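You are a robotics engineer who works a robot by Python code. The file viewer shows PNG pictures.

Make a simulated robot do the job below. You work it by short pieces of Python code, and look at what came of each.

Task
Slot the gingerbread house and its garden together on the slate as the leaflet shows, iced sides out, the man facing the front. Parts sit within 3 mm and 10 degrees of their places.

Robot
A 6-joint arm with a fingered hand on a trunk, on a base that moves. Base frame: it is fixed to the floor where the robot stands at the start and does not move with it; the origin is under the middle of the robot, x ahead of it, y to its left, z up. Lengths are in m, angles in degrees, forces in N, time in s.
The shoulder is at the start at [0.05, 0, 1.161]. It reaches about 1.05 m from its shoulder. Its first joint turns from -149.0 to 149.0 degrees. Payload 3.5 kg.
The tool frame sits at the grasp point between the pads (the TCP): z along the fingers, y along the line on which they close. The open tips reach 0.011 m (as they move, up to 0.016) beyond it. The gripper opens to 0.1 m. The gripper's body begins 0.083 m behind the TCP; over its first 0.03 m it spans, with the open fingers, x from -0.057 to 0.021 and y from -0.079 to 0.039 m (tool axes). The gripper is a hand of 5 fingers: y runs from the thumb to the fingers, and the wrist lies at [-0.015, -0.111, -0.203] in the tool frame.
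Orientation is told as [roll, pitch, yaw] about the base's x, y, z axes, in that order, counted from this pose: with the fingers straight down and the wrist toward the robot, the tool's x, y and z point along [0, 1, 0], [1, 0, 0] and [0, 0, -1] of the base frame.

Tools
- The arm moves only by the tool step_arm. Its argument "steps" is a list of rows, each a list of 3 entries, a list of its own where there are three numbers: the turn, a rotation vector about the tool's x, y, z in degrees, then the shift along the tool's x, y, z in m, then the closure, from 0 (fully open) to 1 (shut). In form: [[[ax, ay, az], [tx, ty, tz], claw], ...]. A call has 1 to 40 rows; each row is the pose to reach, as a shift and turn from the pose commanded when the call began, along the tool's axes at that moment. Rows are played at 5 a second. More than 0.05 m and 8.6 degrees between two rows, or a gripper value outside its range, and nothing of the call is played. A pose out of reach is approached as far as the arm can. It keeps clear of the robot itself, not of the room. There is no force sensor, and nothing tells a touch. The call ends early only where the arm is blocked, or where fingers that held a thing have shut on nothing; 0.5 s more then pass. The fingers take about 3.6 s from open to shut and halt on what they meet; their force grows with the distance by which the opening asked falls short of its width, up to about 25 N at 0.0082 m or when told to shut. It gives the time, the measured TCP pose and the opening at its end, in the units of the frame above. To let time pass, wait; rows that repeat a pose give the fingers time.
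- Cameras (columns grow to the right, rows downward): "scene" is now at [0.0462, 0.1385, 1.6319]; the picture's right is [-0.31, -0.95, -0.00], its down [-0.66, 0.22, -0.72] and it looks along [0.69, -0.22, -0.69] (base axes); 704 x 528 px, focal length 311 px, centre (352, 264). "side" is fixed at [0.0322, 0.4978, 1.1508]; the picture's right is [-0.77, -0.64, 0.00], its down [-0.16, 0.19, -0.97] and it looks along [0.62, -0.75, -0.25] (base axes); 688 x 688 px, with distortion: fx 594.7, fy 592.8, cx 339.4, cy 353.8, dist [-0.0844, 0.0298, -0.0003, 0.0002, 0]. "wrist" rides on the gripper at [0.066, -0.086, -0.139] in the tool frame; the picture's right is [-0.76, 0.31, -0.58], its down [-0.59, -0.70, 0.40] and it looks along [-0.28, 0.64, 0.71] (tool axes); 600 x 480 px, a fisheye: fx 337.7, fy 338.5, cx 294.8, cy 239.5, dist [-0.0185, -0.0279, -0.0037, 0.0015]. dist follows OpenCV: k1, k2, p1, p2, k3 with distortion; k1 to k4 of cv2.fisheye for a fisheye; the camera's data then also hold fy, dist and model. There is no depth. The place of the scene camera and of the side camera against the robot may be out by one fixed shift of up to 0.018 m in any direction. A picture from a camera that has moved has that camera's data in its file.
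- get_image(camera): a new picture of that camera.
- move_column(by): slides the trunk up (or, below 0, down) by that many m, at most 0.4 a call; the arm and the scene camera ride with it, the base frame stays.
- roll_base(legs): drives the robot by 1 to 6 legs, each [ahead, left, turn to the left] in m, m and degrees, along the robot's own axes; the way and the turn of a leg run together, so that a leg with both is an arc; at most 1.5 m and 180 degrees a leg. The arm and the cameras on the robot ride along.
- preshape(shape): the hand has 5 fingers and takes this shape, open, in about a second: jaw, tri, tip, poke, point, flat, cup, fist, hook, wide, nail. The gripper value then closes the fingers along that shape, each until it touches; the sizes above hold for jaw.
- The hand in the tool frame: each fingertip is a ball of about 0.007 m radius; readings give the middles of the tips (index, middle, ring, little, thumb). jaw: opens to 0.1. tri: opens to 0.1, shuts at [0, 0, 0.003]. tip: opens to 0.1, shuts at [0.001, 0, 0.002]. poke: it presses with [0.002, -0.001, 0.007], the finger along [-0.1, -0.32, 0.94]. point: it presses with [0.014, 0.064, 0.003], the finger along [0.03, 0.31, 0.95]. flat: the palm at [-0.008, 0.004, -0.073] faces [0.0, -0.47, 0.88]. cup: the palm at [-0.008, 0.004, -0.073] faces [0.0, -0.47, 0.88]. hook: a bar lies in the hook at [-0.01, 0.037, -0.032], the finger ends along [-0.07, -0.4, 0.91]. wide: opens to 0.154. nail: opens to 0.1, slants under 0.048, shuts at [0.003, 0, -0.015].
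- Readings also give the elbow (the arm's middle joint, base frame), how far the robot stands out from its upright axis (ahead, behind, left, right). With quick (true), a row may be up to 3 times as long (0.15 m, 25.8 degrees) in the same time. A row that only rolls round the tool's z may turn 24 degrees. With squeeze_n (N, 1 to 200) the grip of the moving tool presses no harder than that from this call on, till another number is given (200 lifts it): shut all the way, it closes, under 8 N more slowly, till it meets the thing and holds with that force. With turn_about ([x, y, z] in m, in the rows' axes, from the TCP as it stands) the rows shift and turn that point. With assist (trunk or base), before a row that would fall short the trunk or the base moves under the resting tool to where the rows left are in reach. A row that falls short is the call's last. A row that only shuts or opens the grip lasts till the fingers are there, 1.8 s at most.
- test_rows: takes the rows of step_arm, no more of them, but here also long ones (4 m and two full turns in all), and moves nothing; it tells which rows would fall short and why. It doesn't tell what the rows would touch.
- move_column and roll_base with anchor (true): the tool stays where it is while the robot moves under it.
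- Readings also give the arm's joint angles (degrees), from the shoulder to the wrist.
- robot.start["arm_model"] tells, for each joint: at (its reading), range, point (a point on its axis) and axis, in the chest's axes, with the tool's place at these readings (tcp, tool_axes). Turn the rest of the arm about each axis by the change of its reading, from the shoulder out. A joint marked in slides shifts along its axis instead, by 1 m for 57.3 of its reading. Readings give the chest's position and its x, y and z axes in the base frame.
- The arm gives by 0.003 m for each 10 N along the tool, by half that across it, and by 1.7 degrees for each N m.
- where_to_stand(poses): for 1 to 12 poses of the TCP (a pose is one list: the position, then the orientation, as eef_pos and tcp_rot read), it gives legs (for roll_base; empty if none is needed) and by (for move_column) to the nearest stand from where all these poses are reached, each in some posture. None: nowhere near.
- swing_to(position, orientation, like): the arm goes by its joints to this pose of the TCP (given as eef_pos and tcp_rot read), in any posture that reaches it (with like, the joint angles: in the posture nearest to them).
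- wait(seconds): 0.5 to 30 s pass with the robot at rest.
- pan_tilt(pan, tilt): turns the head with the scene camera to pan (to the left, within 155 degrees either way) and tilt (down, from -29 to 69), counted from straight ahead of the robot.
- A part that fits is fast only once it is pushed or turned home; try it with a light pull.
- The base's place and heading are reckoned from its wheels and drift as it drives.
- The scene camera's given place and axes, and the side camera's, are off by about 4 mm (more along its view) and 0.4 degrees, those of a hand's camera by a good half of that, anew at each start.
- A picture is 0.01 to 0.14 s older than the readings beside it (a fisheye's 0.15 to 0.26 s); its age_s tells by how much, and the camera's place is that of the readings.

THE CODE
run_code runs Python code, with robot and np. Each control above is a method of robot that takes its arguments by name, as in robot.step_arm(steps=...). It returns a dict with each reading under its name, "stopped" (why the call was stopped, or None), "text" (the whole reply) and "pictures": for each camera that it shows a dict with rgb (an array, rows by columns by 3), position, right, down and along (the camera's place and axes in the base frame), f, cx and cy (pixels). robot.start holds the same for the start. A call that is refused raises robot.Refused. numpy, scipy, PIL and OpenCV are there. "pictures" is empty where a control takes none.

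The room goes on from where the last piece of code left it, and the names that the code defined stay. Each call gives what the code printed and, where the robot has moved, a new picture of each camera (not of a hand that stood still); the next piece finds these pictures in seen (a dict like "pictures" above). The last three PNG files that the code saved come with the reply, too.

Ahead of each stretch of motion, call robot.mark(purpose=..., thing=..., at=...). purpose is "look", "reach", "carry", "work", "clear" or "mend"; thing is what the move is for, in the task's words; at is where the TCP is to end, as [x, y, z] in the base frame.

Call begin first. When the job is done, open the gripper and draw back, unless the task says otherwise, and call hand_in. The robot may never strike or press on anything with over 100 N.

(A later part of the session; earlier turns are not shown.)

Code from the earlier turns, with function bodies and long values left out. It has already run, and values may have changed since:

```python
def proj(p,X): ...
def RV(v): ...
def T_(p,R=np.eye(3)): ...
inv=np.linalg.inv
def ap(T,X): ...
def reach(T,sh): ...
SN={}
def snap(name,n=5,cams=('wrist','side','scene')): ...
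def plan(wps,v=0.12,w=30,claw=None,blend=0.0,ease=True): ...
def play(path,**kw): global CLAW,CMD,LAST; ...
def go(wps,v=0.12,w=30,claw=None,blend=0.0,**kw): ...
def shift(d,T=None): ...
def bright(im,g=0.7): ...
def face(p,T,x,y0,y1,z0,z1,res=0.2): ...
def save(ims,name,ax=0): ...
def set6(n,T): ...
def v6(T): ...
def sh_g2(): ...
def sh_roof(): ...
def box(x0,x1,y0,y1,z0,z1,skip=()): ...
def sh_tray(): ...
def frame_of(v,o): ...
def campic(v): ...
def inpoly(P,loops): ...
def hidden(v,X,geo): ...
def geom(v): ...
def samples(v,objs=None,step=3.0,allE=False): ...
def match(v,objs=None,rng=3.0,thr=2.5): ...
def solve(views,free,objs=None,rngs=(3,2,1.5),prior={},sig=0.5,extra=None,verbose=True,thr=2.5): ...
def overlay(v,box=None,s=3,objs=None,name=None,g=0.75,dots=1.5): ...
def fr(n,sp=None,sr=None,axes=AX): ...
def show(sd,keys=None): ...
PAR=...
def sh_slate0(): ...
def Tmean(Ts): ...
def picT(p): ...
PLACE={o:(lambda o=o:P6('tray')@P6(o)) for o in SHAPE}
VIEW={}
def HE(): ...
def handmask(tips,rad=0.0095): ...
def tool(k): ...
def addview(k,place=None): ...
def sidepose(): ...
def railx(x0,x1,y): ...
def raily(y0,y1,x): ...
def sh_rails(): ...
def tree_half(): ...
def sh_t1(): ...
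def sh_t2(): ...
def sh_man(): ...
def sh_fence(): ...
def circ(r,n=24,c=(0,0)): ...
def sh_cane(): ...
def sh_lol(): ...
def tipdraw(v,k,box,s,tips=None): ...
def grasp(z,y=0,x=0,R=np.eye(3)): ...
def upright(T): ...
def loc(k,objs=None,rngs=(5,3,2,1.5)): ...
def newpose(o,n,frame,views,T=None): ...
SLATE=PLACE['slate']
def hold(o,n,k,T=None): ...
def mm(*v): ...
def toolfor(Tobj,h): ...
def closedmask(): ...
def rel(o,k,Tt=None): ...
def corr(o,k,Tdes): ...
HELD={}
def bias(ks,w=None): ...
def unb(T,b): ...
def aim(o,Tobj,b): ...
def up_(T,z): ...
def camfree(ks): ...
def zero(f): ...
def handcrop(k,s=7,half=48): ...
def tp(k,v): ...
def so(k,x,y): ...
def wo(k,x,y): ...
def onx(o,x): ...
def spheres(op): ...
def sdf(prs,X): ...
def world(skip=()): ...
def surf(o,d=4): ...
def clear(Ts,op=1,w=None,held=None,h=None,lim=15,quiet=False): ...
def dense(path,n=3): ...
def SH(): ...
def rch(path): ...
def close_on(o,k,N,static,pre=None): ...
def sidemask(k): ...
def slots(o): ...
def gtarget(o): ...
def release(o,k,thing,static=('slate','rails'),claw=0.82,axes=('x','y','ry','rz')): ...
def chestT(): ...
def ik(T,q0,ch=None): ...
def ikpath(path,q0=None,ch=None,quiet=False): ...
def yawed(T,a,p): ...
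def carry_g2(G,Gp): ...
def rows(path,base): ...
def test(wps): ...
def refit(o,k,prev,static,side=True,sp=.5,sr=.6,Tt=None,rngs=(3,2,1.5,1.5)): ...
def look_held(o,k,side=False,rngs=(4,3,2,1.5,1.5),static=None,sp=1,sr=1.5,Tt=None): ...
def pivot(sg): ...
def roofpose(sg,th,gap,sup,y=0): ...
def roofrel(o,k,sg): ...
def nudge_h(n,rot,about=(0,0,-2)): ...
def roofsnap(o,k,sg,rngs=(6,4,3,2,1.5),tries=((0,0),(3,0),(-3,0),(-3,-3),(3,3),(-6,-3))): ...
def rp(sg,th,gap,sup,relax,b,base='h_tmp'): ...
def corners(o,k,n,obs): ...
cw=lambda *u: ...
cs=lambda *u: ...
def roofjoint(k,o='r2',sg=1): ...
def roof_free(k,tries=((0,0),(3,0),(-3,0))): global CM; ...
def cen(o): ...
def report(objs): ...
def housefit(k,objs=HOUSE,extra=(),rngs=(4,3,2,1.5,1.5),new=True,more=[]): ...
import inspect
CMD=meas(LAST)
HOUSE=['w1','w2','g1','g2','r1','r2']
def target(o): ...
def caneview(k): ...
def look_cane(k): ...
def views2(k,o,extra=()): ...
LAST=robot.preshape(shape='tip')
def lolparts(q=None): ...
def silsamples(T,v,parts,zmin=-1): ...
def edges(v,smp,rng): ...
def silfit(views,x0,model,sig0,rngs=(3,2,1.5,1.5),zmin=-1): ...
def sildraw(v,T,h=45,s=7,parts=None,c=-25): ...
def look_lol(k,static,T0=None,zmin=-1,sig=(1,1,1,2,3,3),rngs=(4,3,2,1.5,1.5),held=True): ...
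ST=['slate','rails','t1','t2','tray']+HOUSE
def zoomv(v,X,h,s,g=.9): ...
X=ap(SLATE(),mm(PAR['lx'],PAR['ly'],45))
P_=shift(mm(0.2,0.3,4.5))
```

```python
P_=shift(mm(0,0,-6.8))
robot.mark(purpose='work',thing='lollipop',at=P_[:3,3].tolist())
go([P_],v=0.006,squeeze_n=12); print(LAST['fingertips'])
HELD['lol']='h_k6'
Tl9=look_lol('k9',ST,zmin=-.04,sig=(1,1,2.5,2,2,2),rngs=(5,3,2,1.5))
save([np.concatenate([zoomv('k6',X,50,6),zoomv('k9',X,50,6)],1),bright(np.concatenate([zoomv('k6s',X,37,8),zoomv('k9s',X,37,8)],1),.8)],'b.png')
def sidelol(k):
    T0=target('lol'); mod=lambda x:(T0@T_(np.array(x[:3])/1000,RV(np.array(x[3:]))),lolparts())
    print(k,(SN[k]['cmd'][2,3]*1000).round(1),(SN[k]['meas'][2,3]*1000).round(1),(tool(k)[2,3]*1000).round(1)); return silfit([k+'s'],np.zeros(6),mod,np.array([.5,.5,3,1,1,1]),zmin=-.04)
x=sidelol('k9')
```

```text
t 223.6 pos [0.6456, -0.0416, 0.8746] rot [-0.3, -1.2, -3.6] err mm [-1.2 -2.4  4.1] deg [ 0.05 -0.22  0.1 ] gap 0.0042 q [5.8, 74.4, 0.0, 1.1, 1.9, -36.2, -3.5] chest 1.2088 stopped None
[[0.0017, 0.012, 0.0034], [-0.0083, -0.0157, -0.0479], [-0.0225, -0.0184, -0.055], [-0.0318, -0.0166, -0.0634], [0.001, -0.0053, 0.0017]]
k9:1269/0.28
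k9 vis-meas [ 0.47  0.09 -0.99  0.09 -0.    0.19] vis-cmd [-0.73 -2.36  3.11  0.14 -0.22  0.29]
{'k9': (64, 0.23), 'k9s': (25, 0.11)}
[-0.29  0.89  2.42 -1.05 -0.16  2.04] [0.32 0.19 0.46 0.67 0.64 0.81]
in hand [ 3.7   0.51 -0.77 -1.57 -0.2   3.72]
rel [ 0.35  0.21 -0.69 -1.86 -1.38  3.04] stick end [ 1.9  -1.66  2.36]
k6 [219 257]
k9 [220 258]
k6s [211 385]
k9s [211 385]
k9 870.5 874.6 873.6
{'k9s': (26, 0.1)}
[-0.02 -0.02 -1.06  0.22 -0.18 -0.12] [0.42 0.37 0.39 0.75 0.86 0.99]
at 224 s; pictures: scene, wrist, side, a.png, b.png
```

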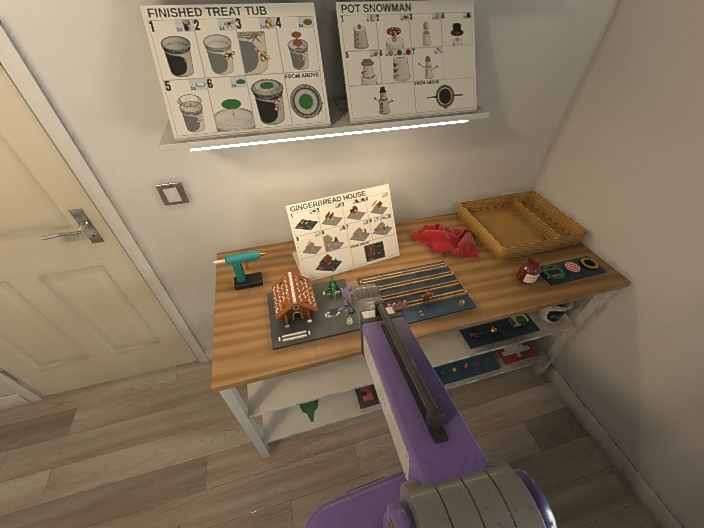

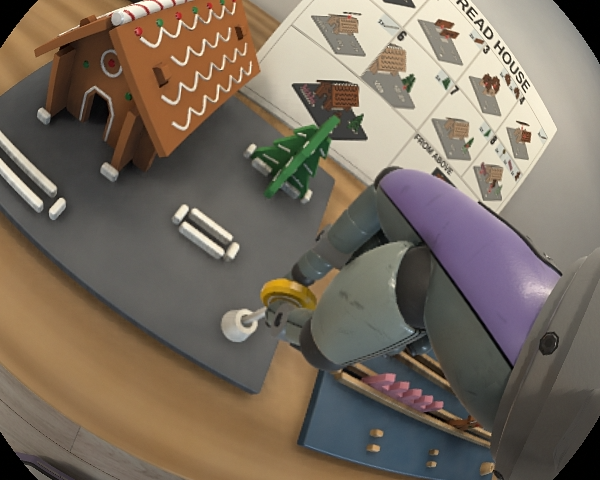

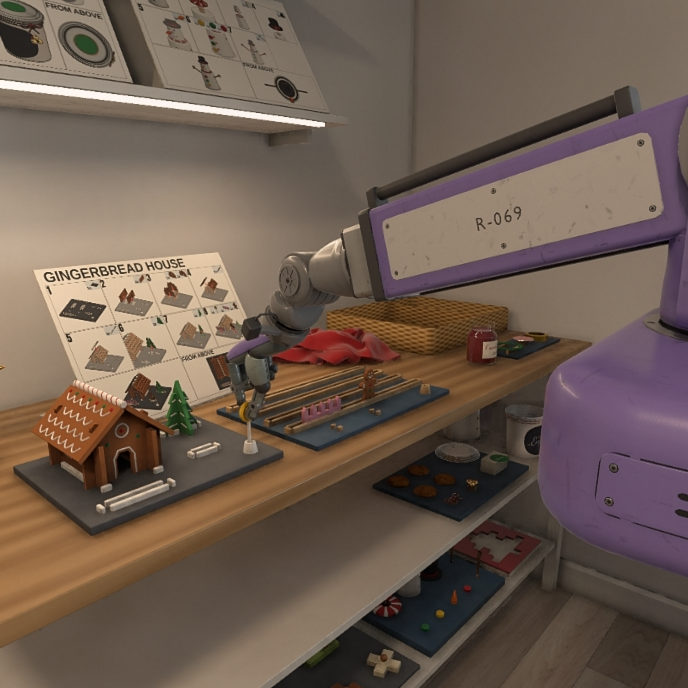

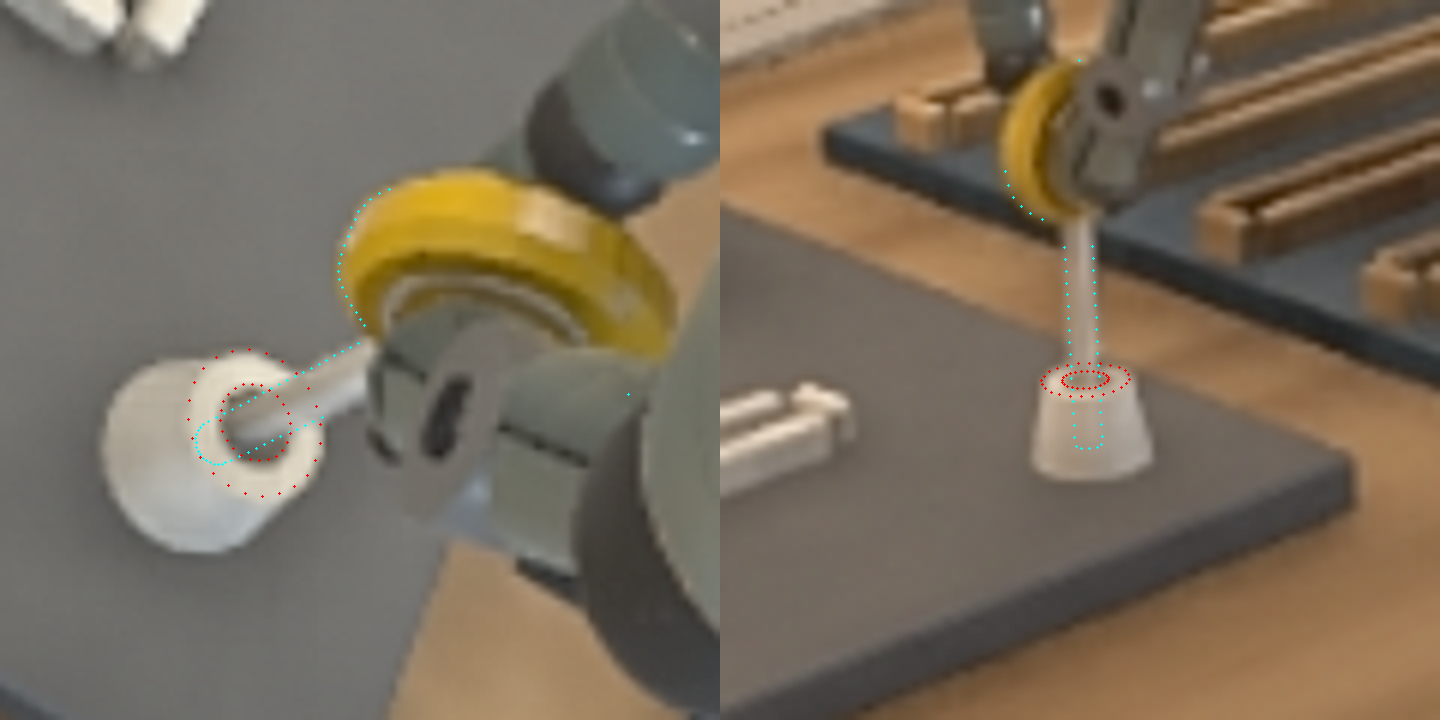

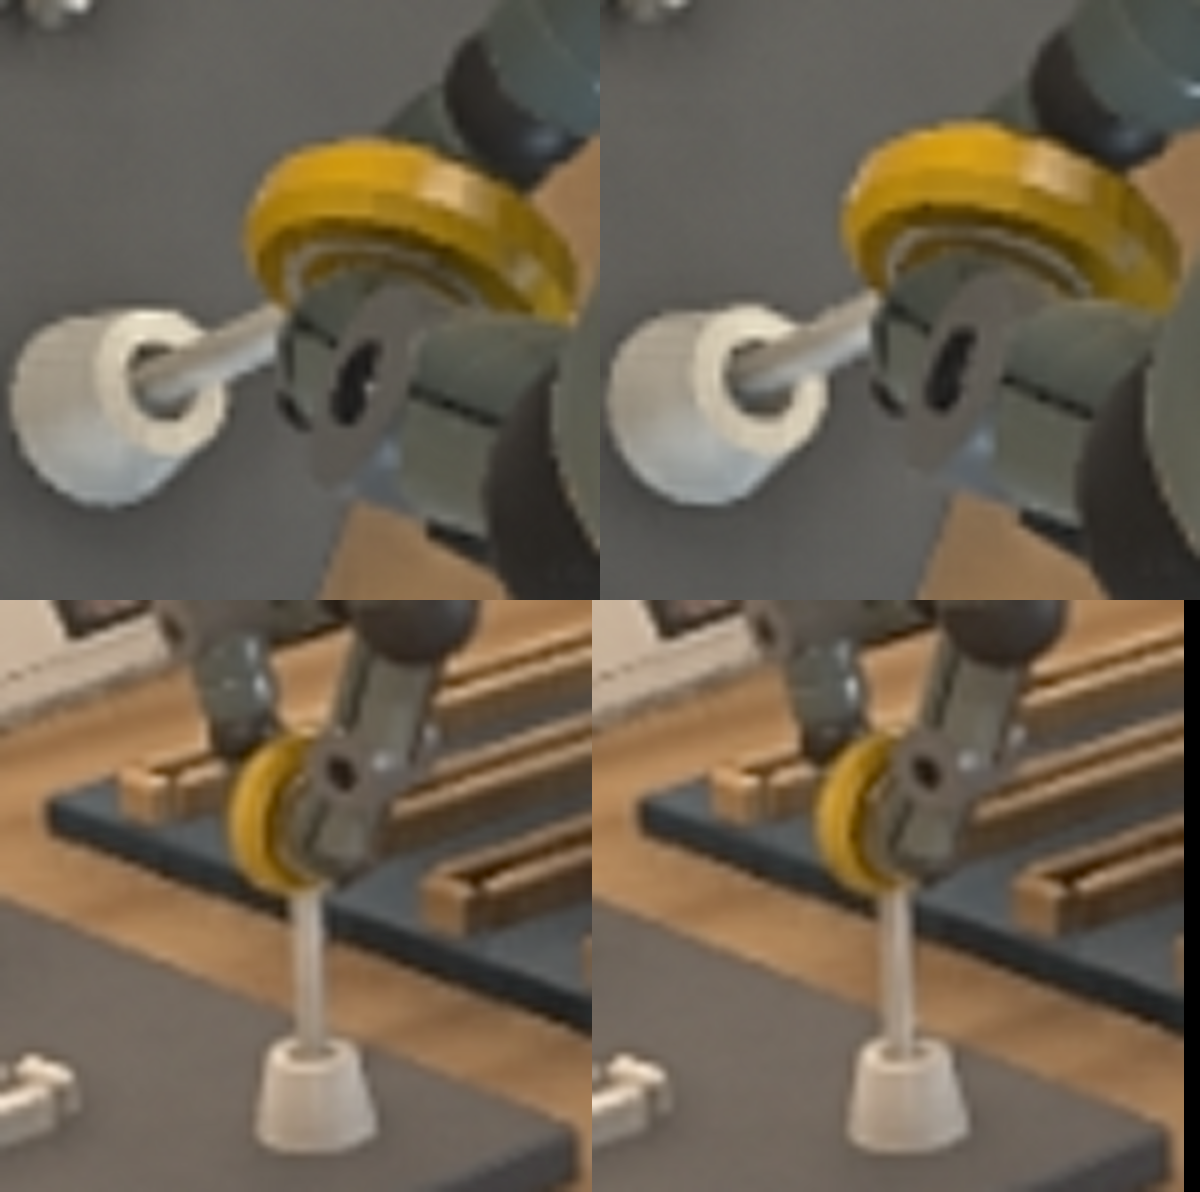

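```python
PAR['sL']=62.
robot.mark(purpose='clear',thing='lollipop',at=(CMD[:3,3]+[0,0,.04]).tolist())
T=shift(mm(0,0,3.0)); play([(shift(mm(0,0,1.5)),1.0),(T,1.0),(T,0.8)],squeeze_n=6); print(LAST['fingertips'])
newpose('lol','p_lol',SLATE,[],target('lol'))
Tl=look_lol('l1',ST,T0=target('lol'),zmin=-.04,sig=(3,3,.5,3,3,4),rngs=(8,5,3,2,1.5),held=False)
set6('p_lol',inv(SLATE())@Tl)
print((ap(inv(Tl)@tool('l1'),SN['l1']['tips'])*1000).round(1))
```

```text
t 225.2 pos [0.6462, -0.0414, 0.8741] rot [-0.4, -0.9, -3.6] err mm [-0.6 -2.2  0.6] deg [-0.03  0.08  0.1 ] gap 0.0229 q [5.7, 74.4, 0.0, 1.1, 1.8, -36.4, -3.4] chest 1.2093 stopped None
[[0.0002, 0.0189, 0.0038], [-0.0077, -0.0128, -0.0393], [-0.0234, -0.0183, -0.0457], [-0.0321, -0.0171, -0.0528], [0.0004, -0.0174, 0.0016]]
l1:1251/0.28
l1 vis-meas [-0.22  0.32 -1.04  0.17 -0.19  0.21] vis-cmd [-0.82 -1.93 -0.44  0.14 -0.11  0.31]
{'l1': (66, 0.19), 'l1s': (24, 0.63)}
[ 3.   -0.54 -3.18 -1.15  2.    2.82] [0.61 0.37 0.88 0.6  0.94 0.58]
rel [ 3.   -0.54 -3.18 -1.1   2.02  2.8 ] stick end [ 0.94 -1.79 -0.13]
[[ 12.5   0.1   0.6]
 [-21.9  -6.5  41.9]
 [-28.7 -21.9  47.7]
 [-28.4 -30.8  54.7]
 [-23.8   2.5   0.9]]
at 225 s; pictures: scene, wrist, side, a.png
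```

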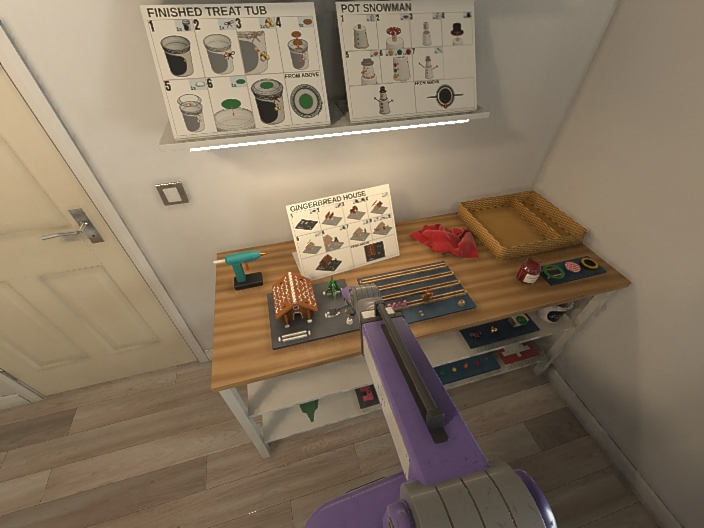

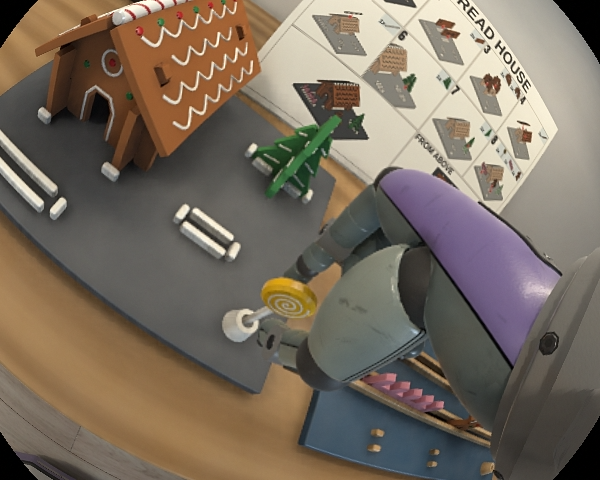

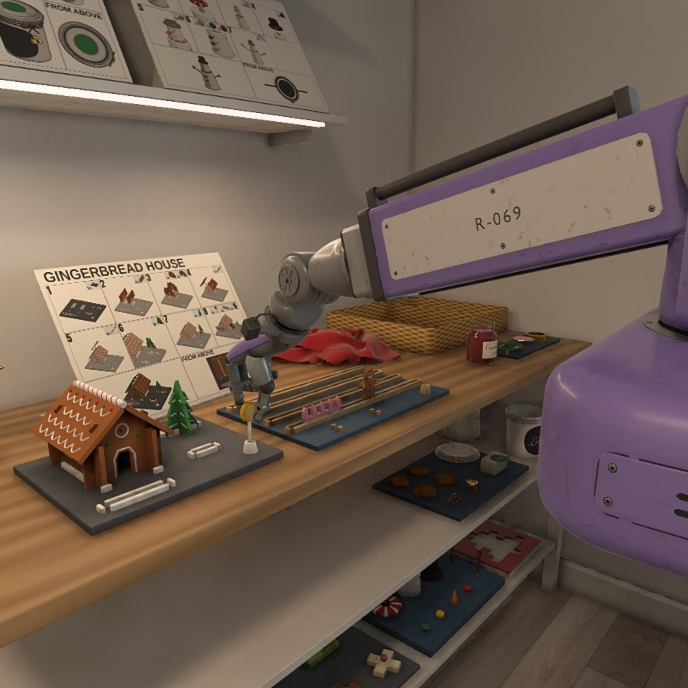

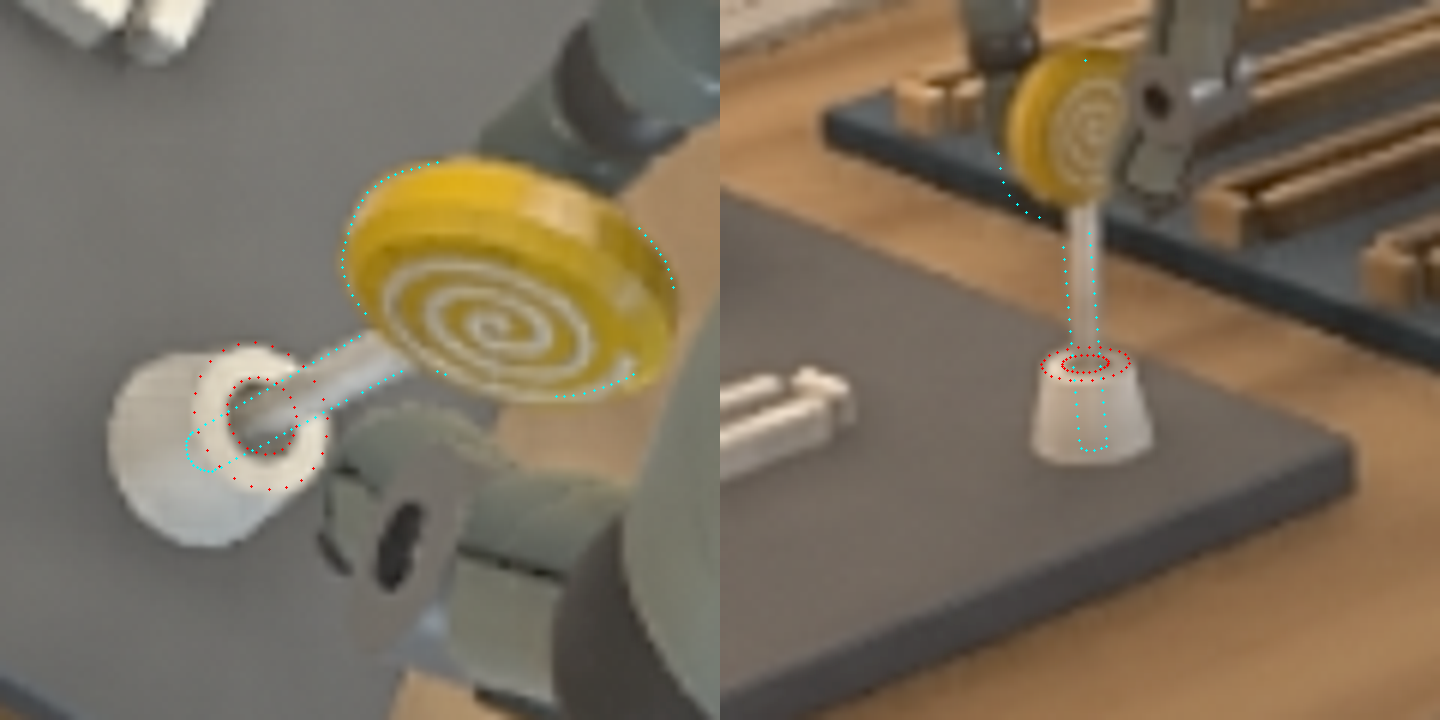

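```python
snap('l2'); addview('l2'); loc('l2',objs=ST); m=np.zeros((688,688),np.uint8); m[:421,251:]=1; VIEW['l2s']['mask']=m
T0=target('lol'); mod=lambda x:(T0@T_(np.array(x[:3])/1000,RV(np.array(x[3:]))),lolparts())
x=silfit(['l2','l2s'],np.zeros(6),mod,np.array([2,2,.3,2,2,4]),zmin=-.04,rngs=(3,2,1.5,1.5)); Tl=mod(x)[0]; set6('p_lol',inv(SLATE())@Tl)
save([sildraw('l2',Tl,60,6),sildraw('l2s',Tl,45,8,c=-35)],'a.png',1)
print((ap(inv(Tl)@tool('l2'),SN['l2']['tips'])*1000).round(1))
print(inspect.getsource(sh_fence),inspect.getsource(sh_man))
G=upright(PLACE['fence']())@grasp(26.5,-0.7,-1.8); clear([G],op=1.2); print(reach(G,SH()))
E=target('fence')@grasp(26.5,-0.7,-3); clear([E],op=1.2,lim=25); print(reach(E,SH()))
E=target('man')@grasp(56,-0.7,-3); clear([E],op=1.2,lim=25); print(reach(E,SH()))
save([face(campic(k),PLACE['fence'](),x_,55,-55,0,45,res=0.1) for k,x_ in [('h3',-3.3),('l2s',-3.3),('h1',3.3)]],'b.png')
```

```text
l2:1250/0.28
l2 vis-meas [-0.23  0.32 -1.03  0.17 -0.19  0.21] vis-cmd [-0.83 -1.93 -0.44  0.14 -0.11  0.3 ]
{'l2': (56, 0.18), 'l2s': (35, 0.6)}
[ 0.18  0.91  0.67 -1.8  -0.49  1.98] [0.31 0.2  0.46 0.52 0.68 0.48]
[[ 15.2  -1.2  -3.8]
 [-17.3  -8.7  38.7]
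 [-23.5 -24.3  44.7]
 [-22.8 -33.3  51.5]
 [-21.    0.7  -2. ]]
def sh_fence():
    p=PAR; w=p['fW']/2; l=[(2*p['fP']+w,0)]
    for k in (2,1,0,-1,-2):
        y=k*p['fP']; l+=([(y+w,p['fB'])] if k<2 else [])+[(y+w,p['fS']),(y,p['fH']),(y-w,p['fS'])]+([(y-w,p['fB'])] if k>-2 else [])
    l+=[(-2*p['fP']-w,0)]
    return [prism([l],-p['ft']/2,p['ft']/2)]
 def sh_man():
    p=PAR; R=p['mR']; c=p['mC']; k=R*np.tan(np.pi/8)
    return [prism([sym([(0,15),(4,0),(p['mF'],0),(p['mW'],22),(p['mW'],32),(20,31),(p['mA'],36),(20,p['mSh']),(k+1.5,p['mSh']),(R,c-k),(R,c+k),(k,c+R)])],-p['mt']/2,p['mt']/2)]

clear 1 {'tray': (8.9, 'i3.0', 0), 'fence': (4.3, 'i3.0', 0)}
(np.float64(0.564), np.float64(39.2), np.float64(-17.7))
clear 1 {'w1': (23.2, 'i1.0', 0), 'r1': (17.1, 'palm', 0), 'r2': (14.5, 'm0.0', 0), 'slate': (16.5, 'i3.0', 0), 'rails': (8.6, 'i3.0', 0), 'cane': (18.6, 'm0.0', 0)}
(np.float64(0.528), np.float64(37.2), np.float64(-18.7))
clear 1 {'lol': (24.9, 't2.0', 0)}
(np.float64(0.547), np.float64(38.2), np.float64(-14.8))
at 225 s; pictures: a.png, b.png
```

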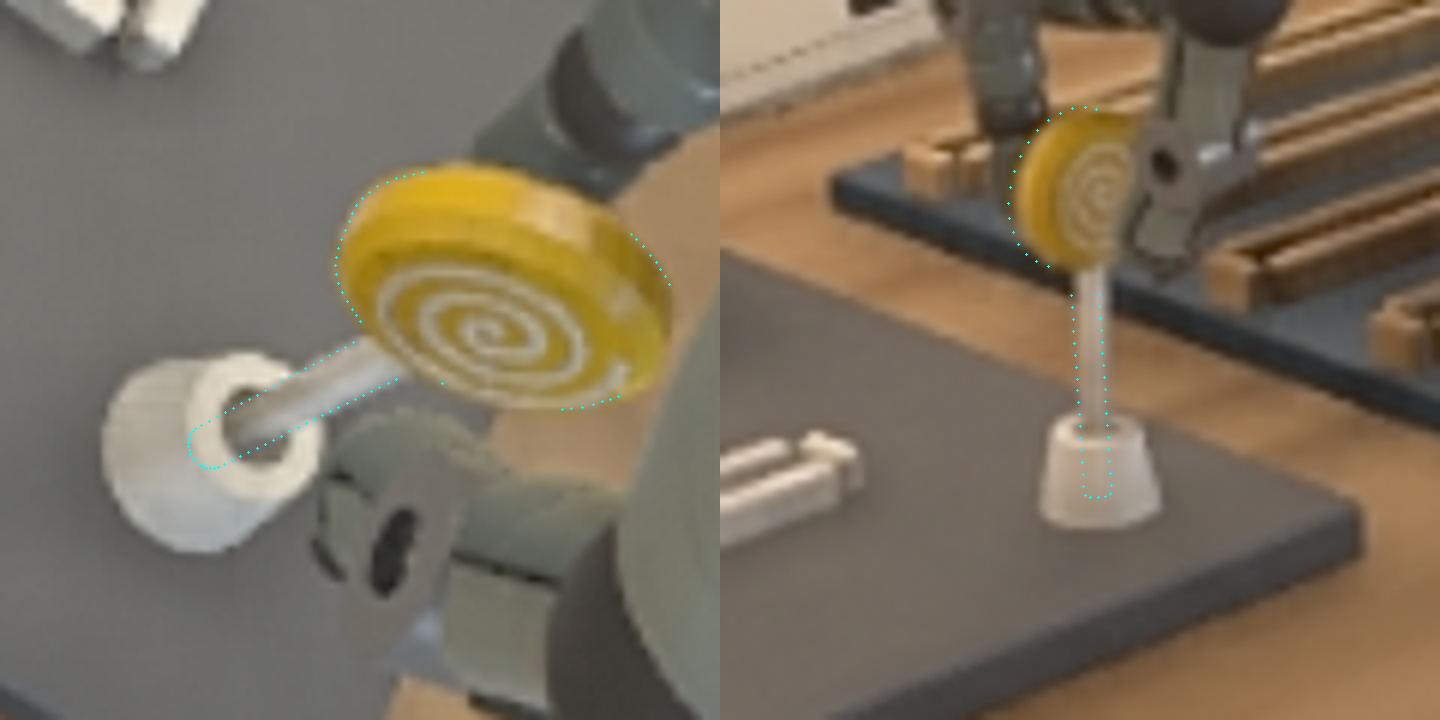

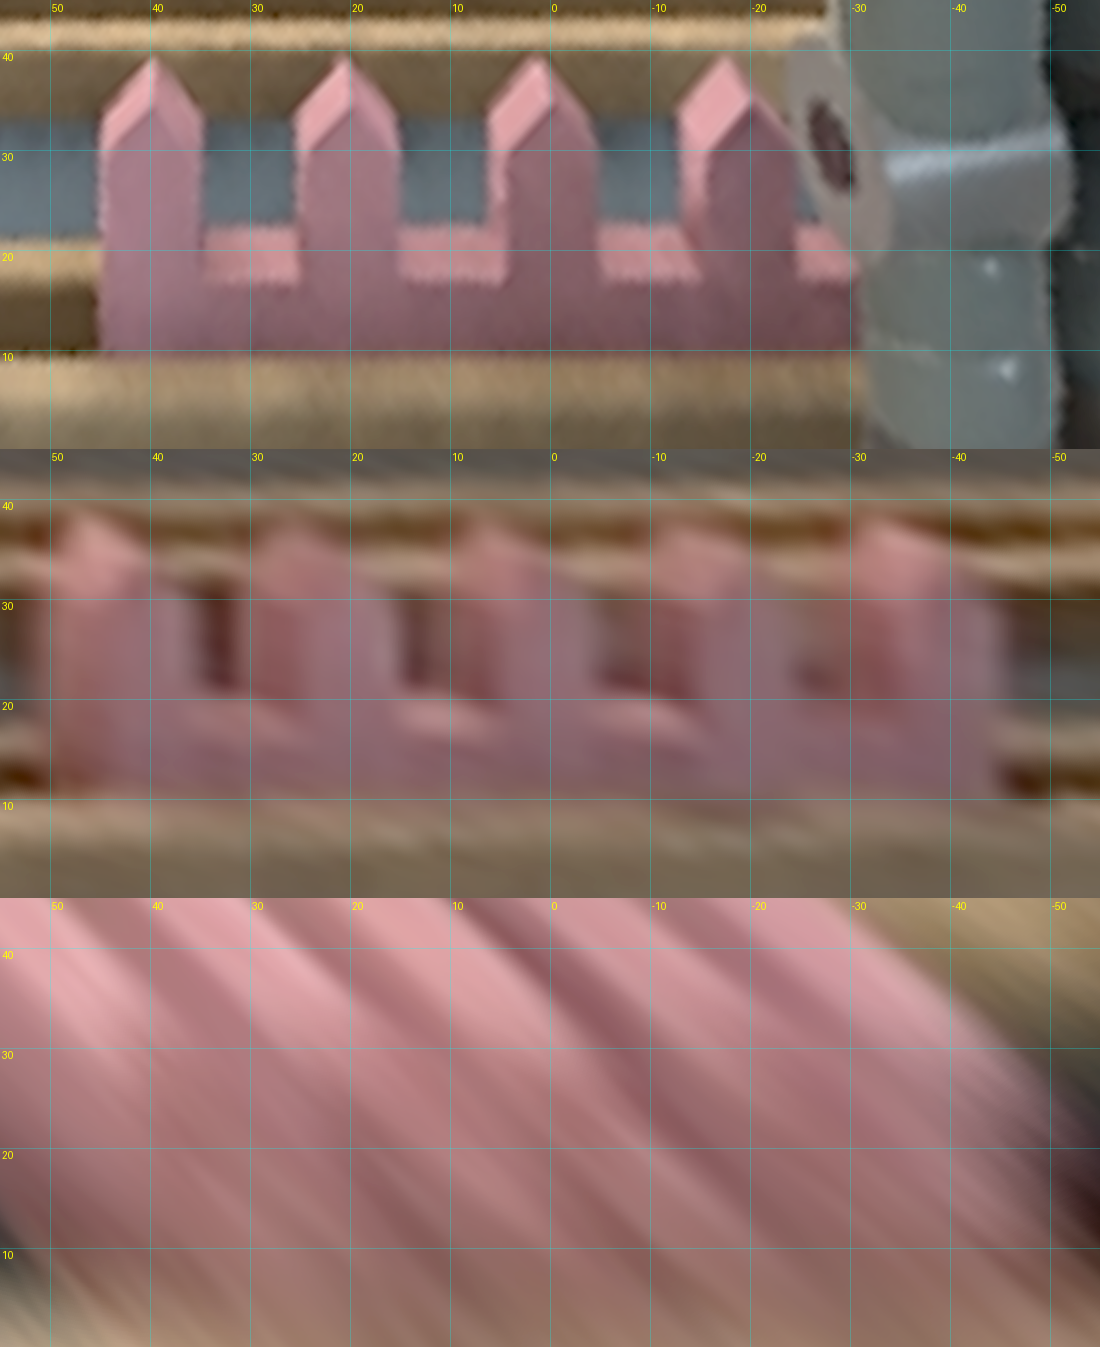

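```python
b=(mm(0.0,-1.5,-0.2),np.zeros(3)); Gc=unb(G,b)
w1_=shift(mm(2,0,30)); w2_=shift(mm(5,-22,48)); w3_=shift(mm(0,14,52),Gc); w4_=up_(Gc,22)
pth=plan([w1_,w2_,w3_,w4_,Gc],v=[0.07,0.12,0.18,0.1,0.045],w=36,blend=0.2); rch(pth); ikpath(pth); res=clear(dense(pth),op=1.2); assert test(pth) and all(v[0]>0 for v in res.values())
robot.mark(purpose='reach',thing='fence',at=G[:3,3].tolist())
play(pth); print(LAST['fingertips'])
snap('m1'); addview('m1'); VIEW['m1s']['mask']=sidemask('m1'); loc('m1',objs=['tray','slate','rails','fence','man'])
print((ap(inv(PLACE['fence']())@tool('m1'),SN['m1']['tips'])*1000).round(1))
overlay('m1',(150,200,380,400),5,objs=['fence'],name='a.png')
x=silfit(['m1','m1s'],np.zeros(6),mod,np.array([2,2,.3,2,2,4]),zmin=-.04,rngs=(3,2,1.5,1.5)); Tl=mod(x)[0]
u=proj(campic('g8'),ap(PLACE['fence'](),mm(0,0,20)))[0].astype(int)
save([sildraw('m1s',Tl,45,8,c=-35),zoomv('g8',ap(PLACE['fence'](),mm(0,0,20)),36,10)],'b.png',1)
```

```text
L 0.495 0.563 j5 37.1 42.9 n 13
end q [ 24.2  72.3   4.8  21.  -39.2 -34.3] margin [122.8  34.3   0.9 143.   72.1 137.7] maxstep 5.9
clear 39 {'tray': (9.1, 'i3.0', 38), 'fence': (4.2, 'i3.0', 34), 'lol': (2.8, 'i3.0', 0)}
every row is in reach
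t 228.3 pos [0.6523, -0.2114, 0.8349] rot [-0.1, 0.2, -2.4] err mm [-1.1 -2.8 -0.2] deg [-0.09  0.2  -0.07] gap 0.0217 q [24.3, 72.4, 0.0, 4.7, 20.5, -39.3, -34.0] chest 1.2093 stopped None
[[0.0001, 0.017, 0.004], [-0.0082, -0.0127, -0.032], [-0.0243, -0.0158, -0.0407], [-0.0329, -0.0156, -0.0483], [0.0005, -0.0182, 0.0016]]
m1:761/0.17
m1 vis-meas [ 0.13  1.28  0.49 -0.02  0.04  0.02] vis-cmd [-0.99 -1.56  0.31 -0.11  0.24 -0.05]
[[ 14.2  -0.7  22.9]
 [-15.4  -8.9  59.1]
 [-18.4 -25.   67.8]
 [-18.2 -33.6  75.4]
 [-21.   -0.3  25.5]]
{'m1': (125, 0.19), 'm1s': (48, 0.2)}
[-0.18 -0.59  0.8   1.69  0.25  0.21] [0.08 0.11 0.11 0.28 0.22 0.31]
g8 [470  53]
at 228 s; pictures: scene, wrist, side, a.png, b.png
```

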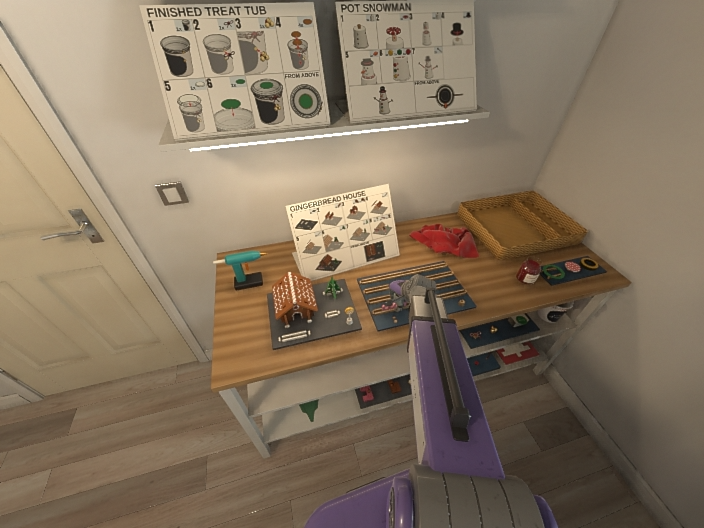

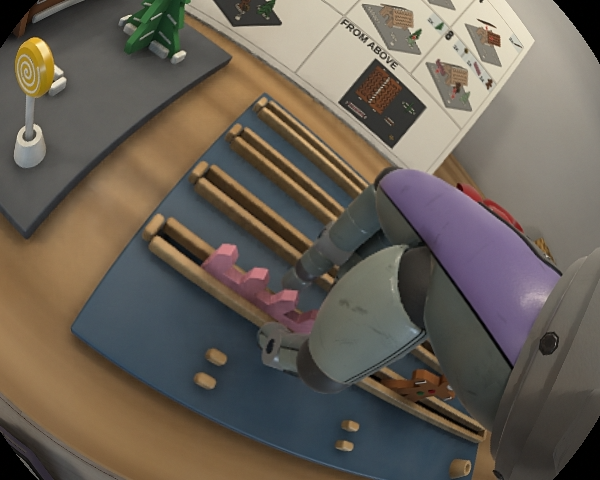

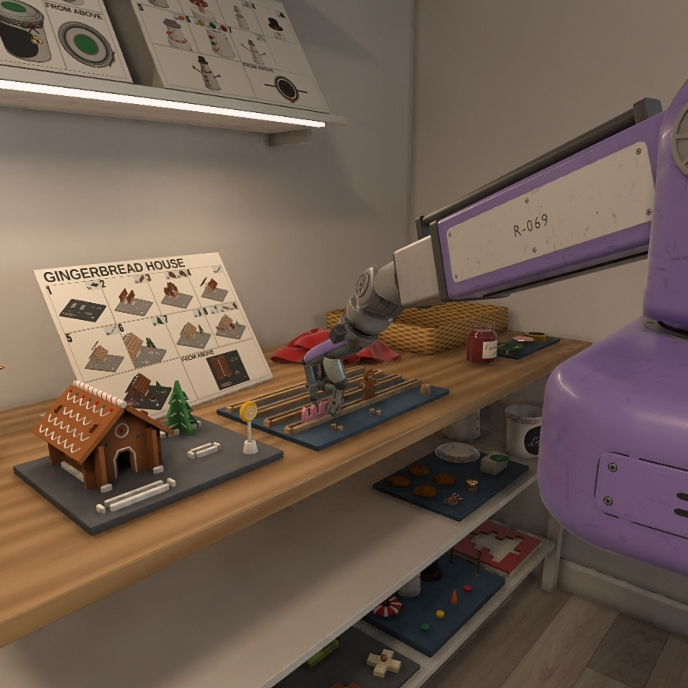

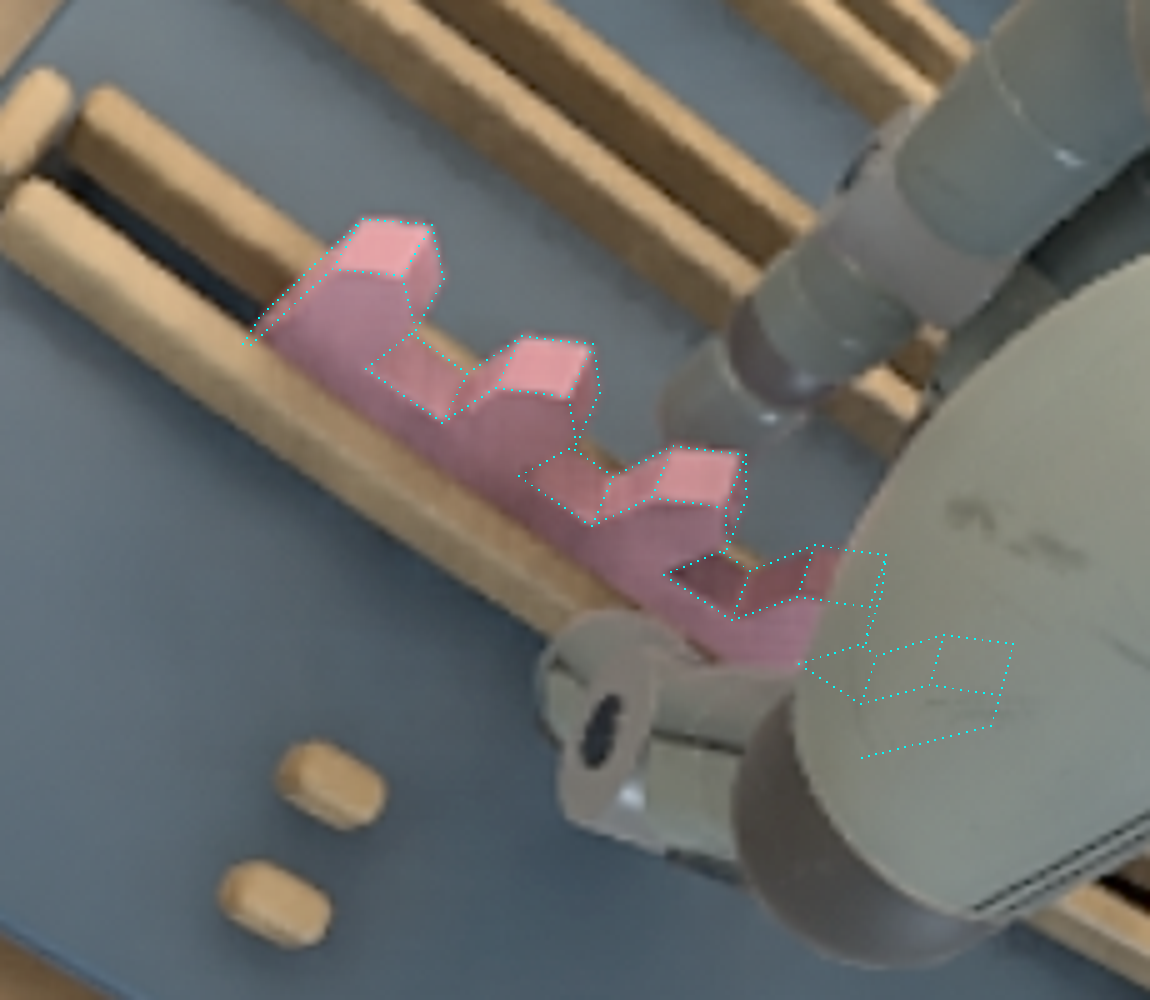

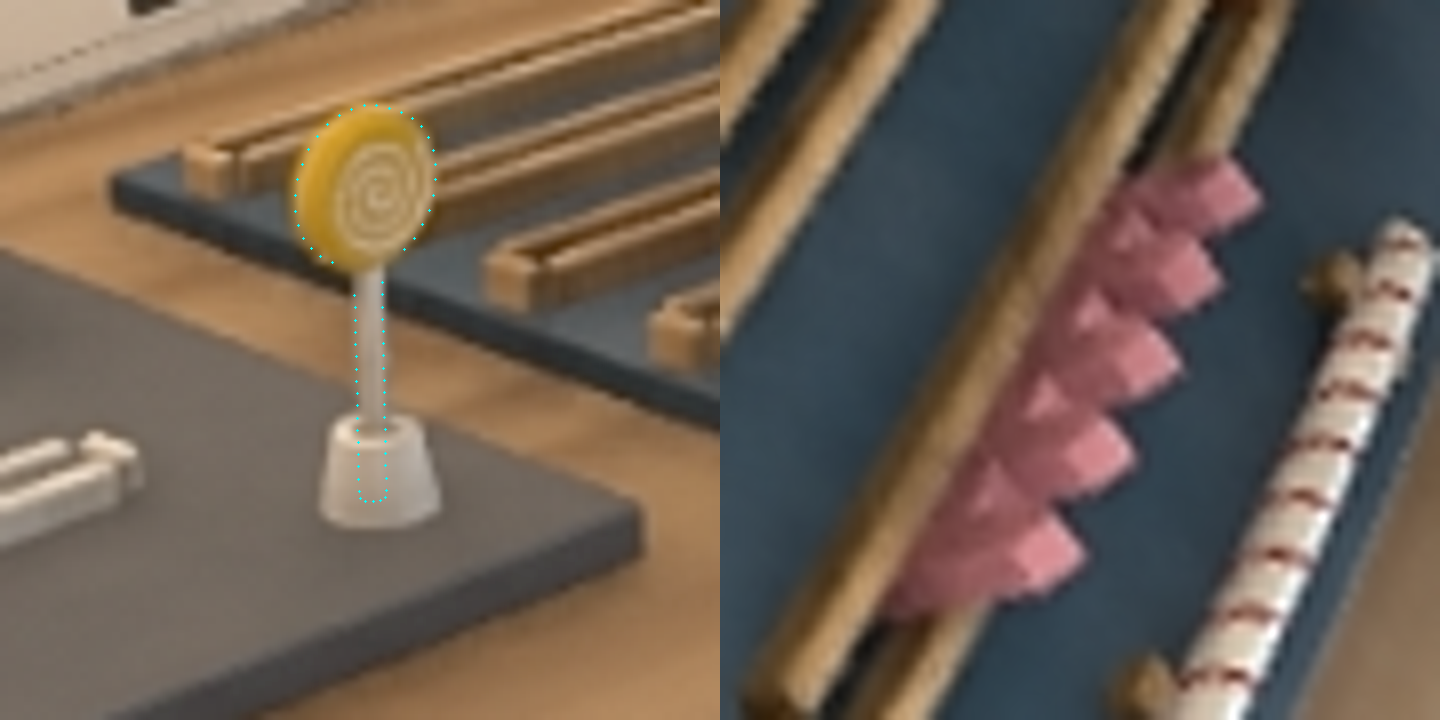

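```python
set6('p_lol',inv(SLATE())@Tl)
close_on('fence','m2',6,['tray','man','slate','rails','t1','t2'])
print((ap(inv(VIEW['m2']['objs']['fence']())@tool('m2'),SN['m2']['tips'])*1000).round(1))
overlay('m2',(150,200,380,400),5,objs=['fence'],name='a.png')
```

```text
t 230.7 pos [0.6522, -0.2114, 0.8349] rot [-0.2, 0.2, -2.4] err mm [-1.2 -2.8 -0.2] deg [-0.19  0.21 -0.07] gap 0.0075 q [24.3, 72.4, 0.0, 4.7, 20.4, -39.4, -34.0] chest 1.2093 stopped None
[[0.0015, 0.0113, 0.003], [-0.0085, -0.0121, -0.0356], [-0.0236, -0.0189, -0.0474], [-0.031, -0.0179, -0.0559], [0.0008, -0.0064, 0.0019]]
m2:725/0.21
m2 vis-meas [ 0.52  1.47  0.91 -0.4  -0.15 -0.01] vis-cmd [-0.69 -1.37  0.74 -0.59  0.06 -0.08]
m2:120/0.25
h_m2.x=2.57(0.26), h_m2.y=0.75(0.15), h_m2.z=-26.34(0.35), h_m2.rx=-0.13(0.25), h_m2.ry=-0.86(0.42), h_m2.rz=0.25(0.24)
moved [ 0.06 -0.12  1.09 -0.72 -0.82  0.18]
[[  9.1   0.7  23.2]
 [-13.8  -9.3  62.1]
 [-20.5 -24.4  74. ]
 [-19.4 -31.8  82.5]
 [ -8.6   0.   24.6]]
at 231 s; pictures: scene, wrist, side, a.png
```

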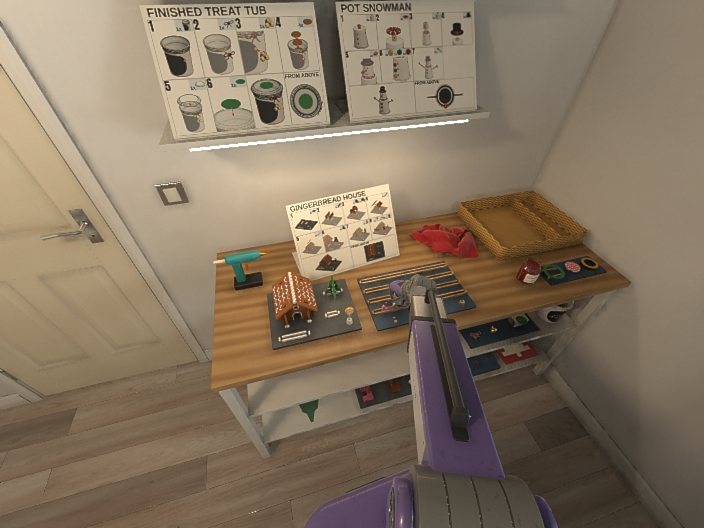

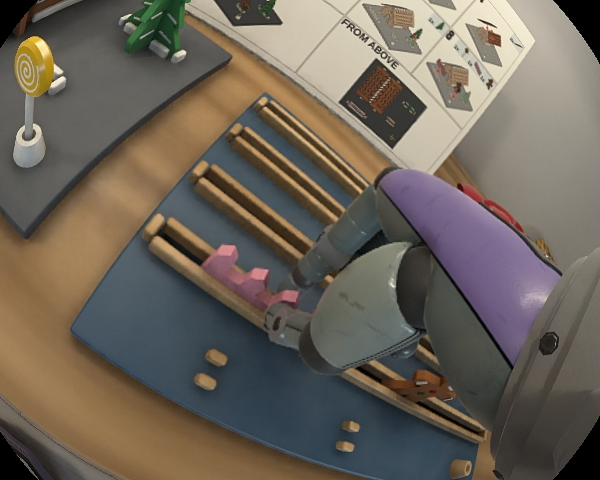

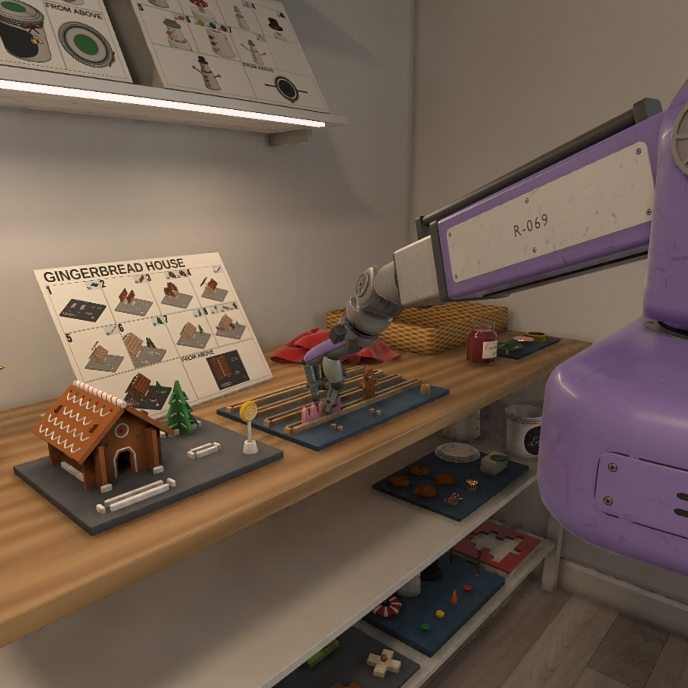

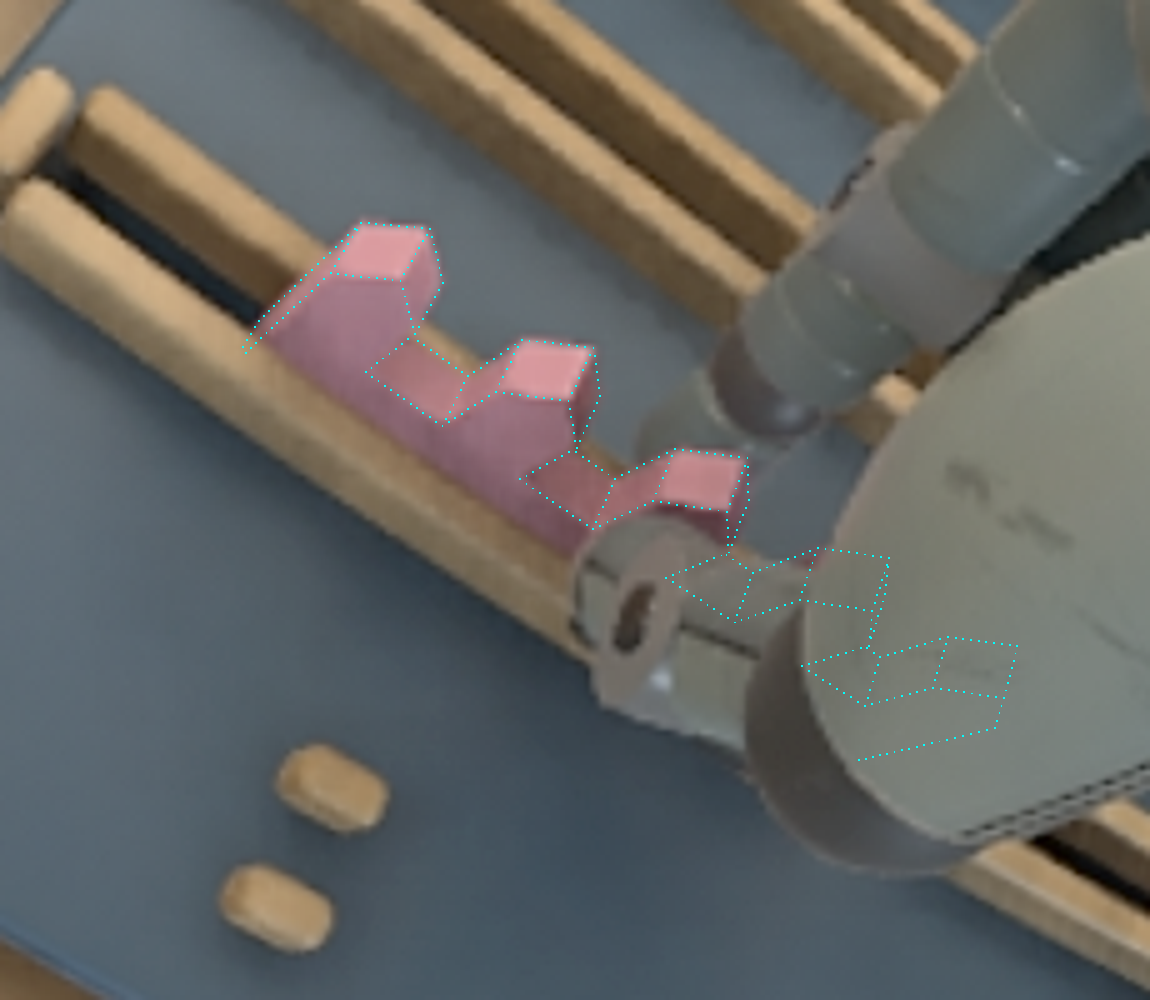

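```python
Tt=target('fence'); b=(mm(-1.0,-0.6,0),np.zeros(3)); set6('h_tmp',T_(mm(3.6,0.7,-26.5))); E=unb(toolfor(Tt,'h_tmp'),b)
R_=E[:3,:3]
wps=[up_(CMD,22),T_([0.652,-0.150,0.935],R_),T_([0.647,0.045,0.935],R_),shift(mm(-7,-12,48),E),shift(mm(-1,0,26),E),up_(E,15)]
pth=plan(wps,v=[0.05,0.13,0.17,0.13,0.07,0.04],w=36,blend=0.22); rch(pth); ikpath(pth); res=clear(dense(pth)[12:],op=0,held='fence',lim=25); assert test(pth) and all(v[0]>4 for v in res.values())
robot.mark(purpose='carry',thing='fence',at=E[:3,3].tolist())
play(pth); print(LAST['fingertips'])
ST=['slate','rails','t1','t2','tray']+HOUSE
look_held('fence','m3',side=True,static=ST,sp=1,sr=2.5,rngs=(5,4,3,2,1.5,1.5)); views2('m3','fence',['rails'])
```

```text
L 0.489 0.561 j5 38.8 46.1 n 20
end q [-16.   72.9   2.5 -17.9 -38.7  29.3] margin [122.8  34.8   0.5 143.3  69.  138. ] maxstep 5.6
clear 48 {'r1': (21.7, 'r0.0', 47), 'r2': (18.7, 'm0.0', 47), 'fence/slate': (15.0, 47), 'rails': (22.3, 't3.0', 47), 'fence/rails': (6.5, 47), 'cane': (20.4, 'm0.0', 47), 'fence/lol': (20.2, 13)}
every row is in reach
t 235.1 pos [0.6437, 0.1469, 0.853] rot [-0.1, 0.1, -2.5] err mm [-1.9 -1.7  0.9] deg [-0.1   0.1   0.23] gap 0.0058 q [-15.8, 73.0, 0.0, 2.4, -17.4, -38.8, 28.6] chest 1.2093 stopped None
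[[0.0007, 0.0129, 0.0024], [-0.0076, -0.0147, -0.0483], [-0.0233, -0.0191, -0.0553], [-0.0316, -0.0172, -0.0635], [0.001, -0.0066, 0.0023]]
m3:760/0.28
m3 vis-meas [-0.28  0.17  0.16  0.1   0.18  0.18] vis-cmd [-2.21 -1.53  1.05  0.    0.29  0.41]
m3:142/0.30 m3s:74/0.34
h_m3.x=4.08(0.13), h_m3.y=0.54(0.11), h_m3.z=-26.77(0.19), h_m3.rx=-0.19(0.19), h_m3.ry=-1.45(0.19), h_m3.rz=1.11(0.17)
rel [-0.82 -1.12 15.77 -0.19 -1.16  1.52]
at 235 s; pictures: scene, wrist, side, a.png, b.png
```

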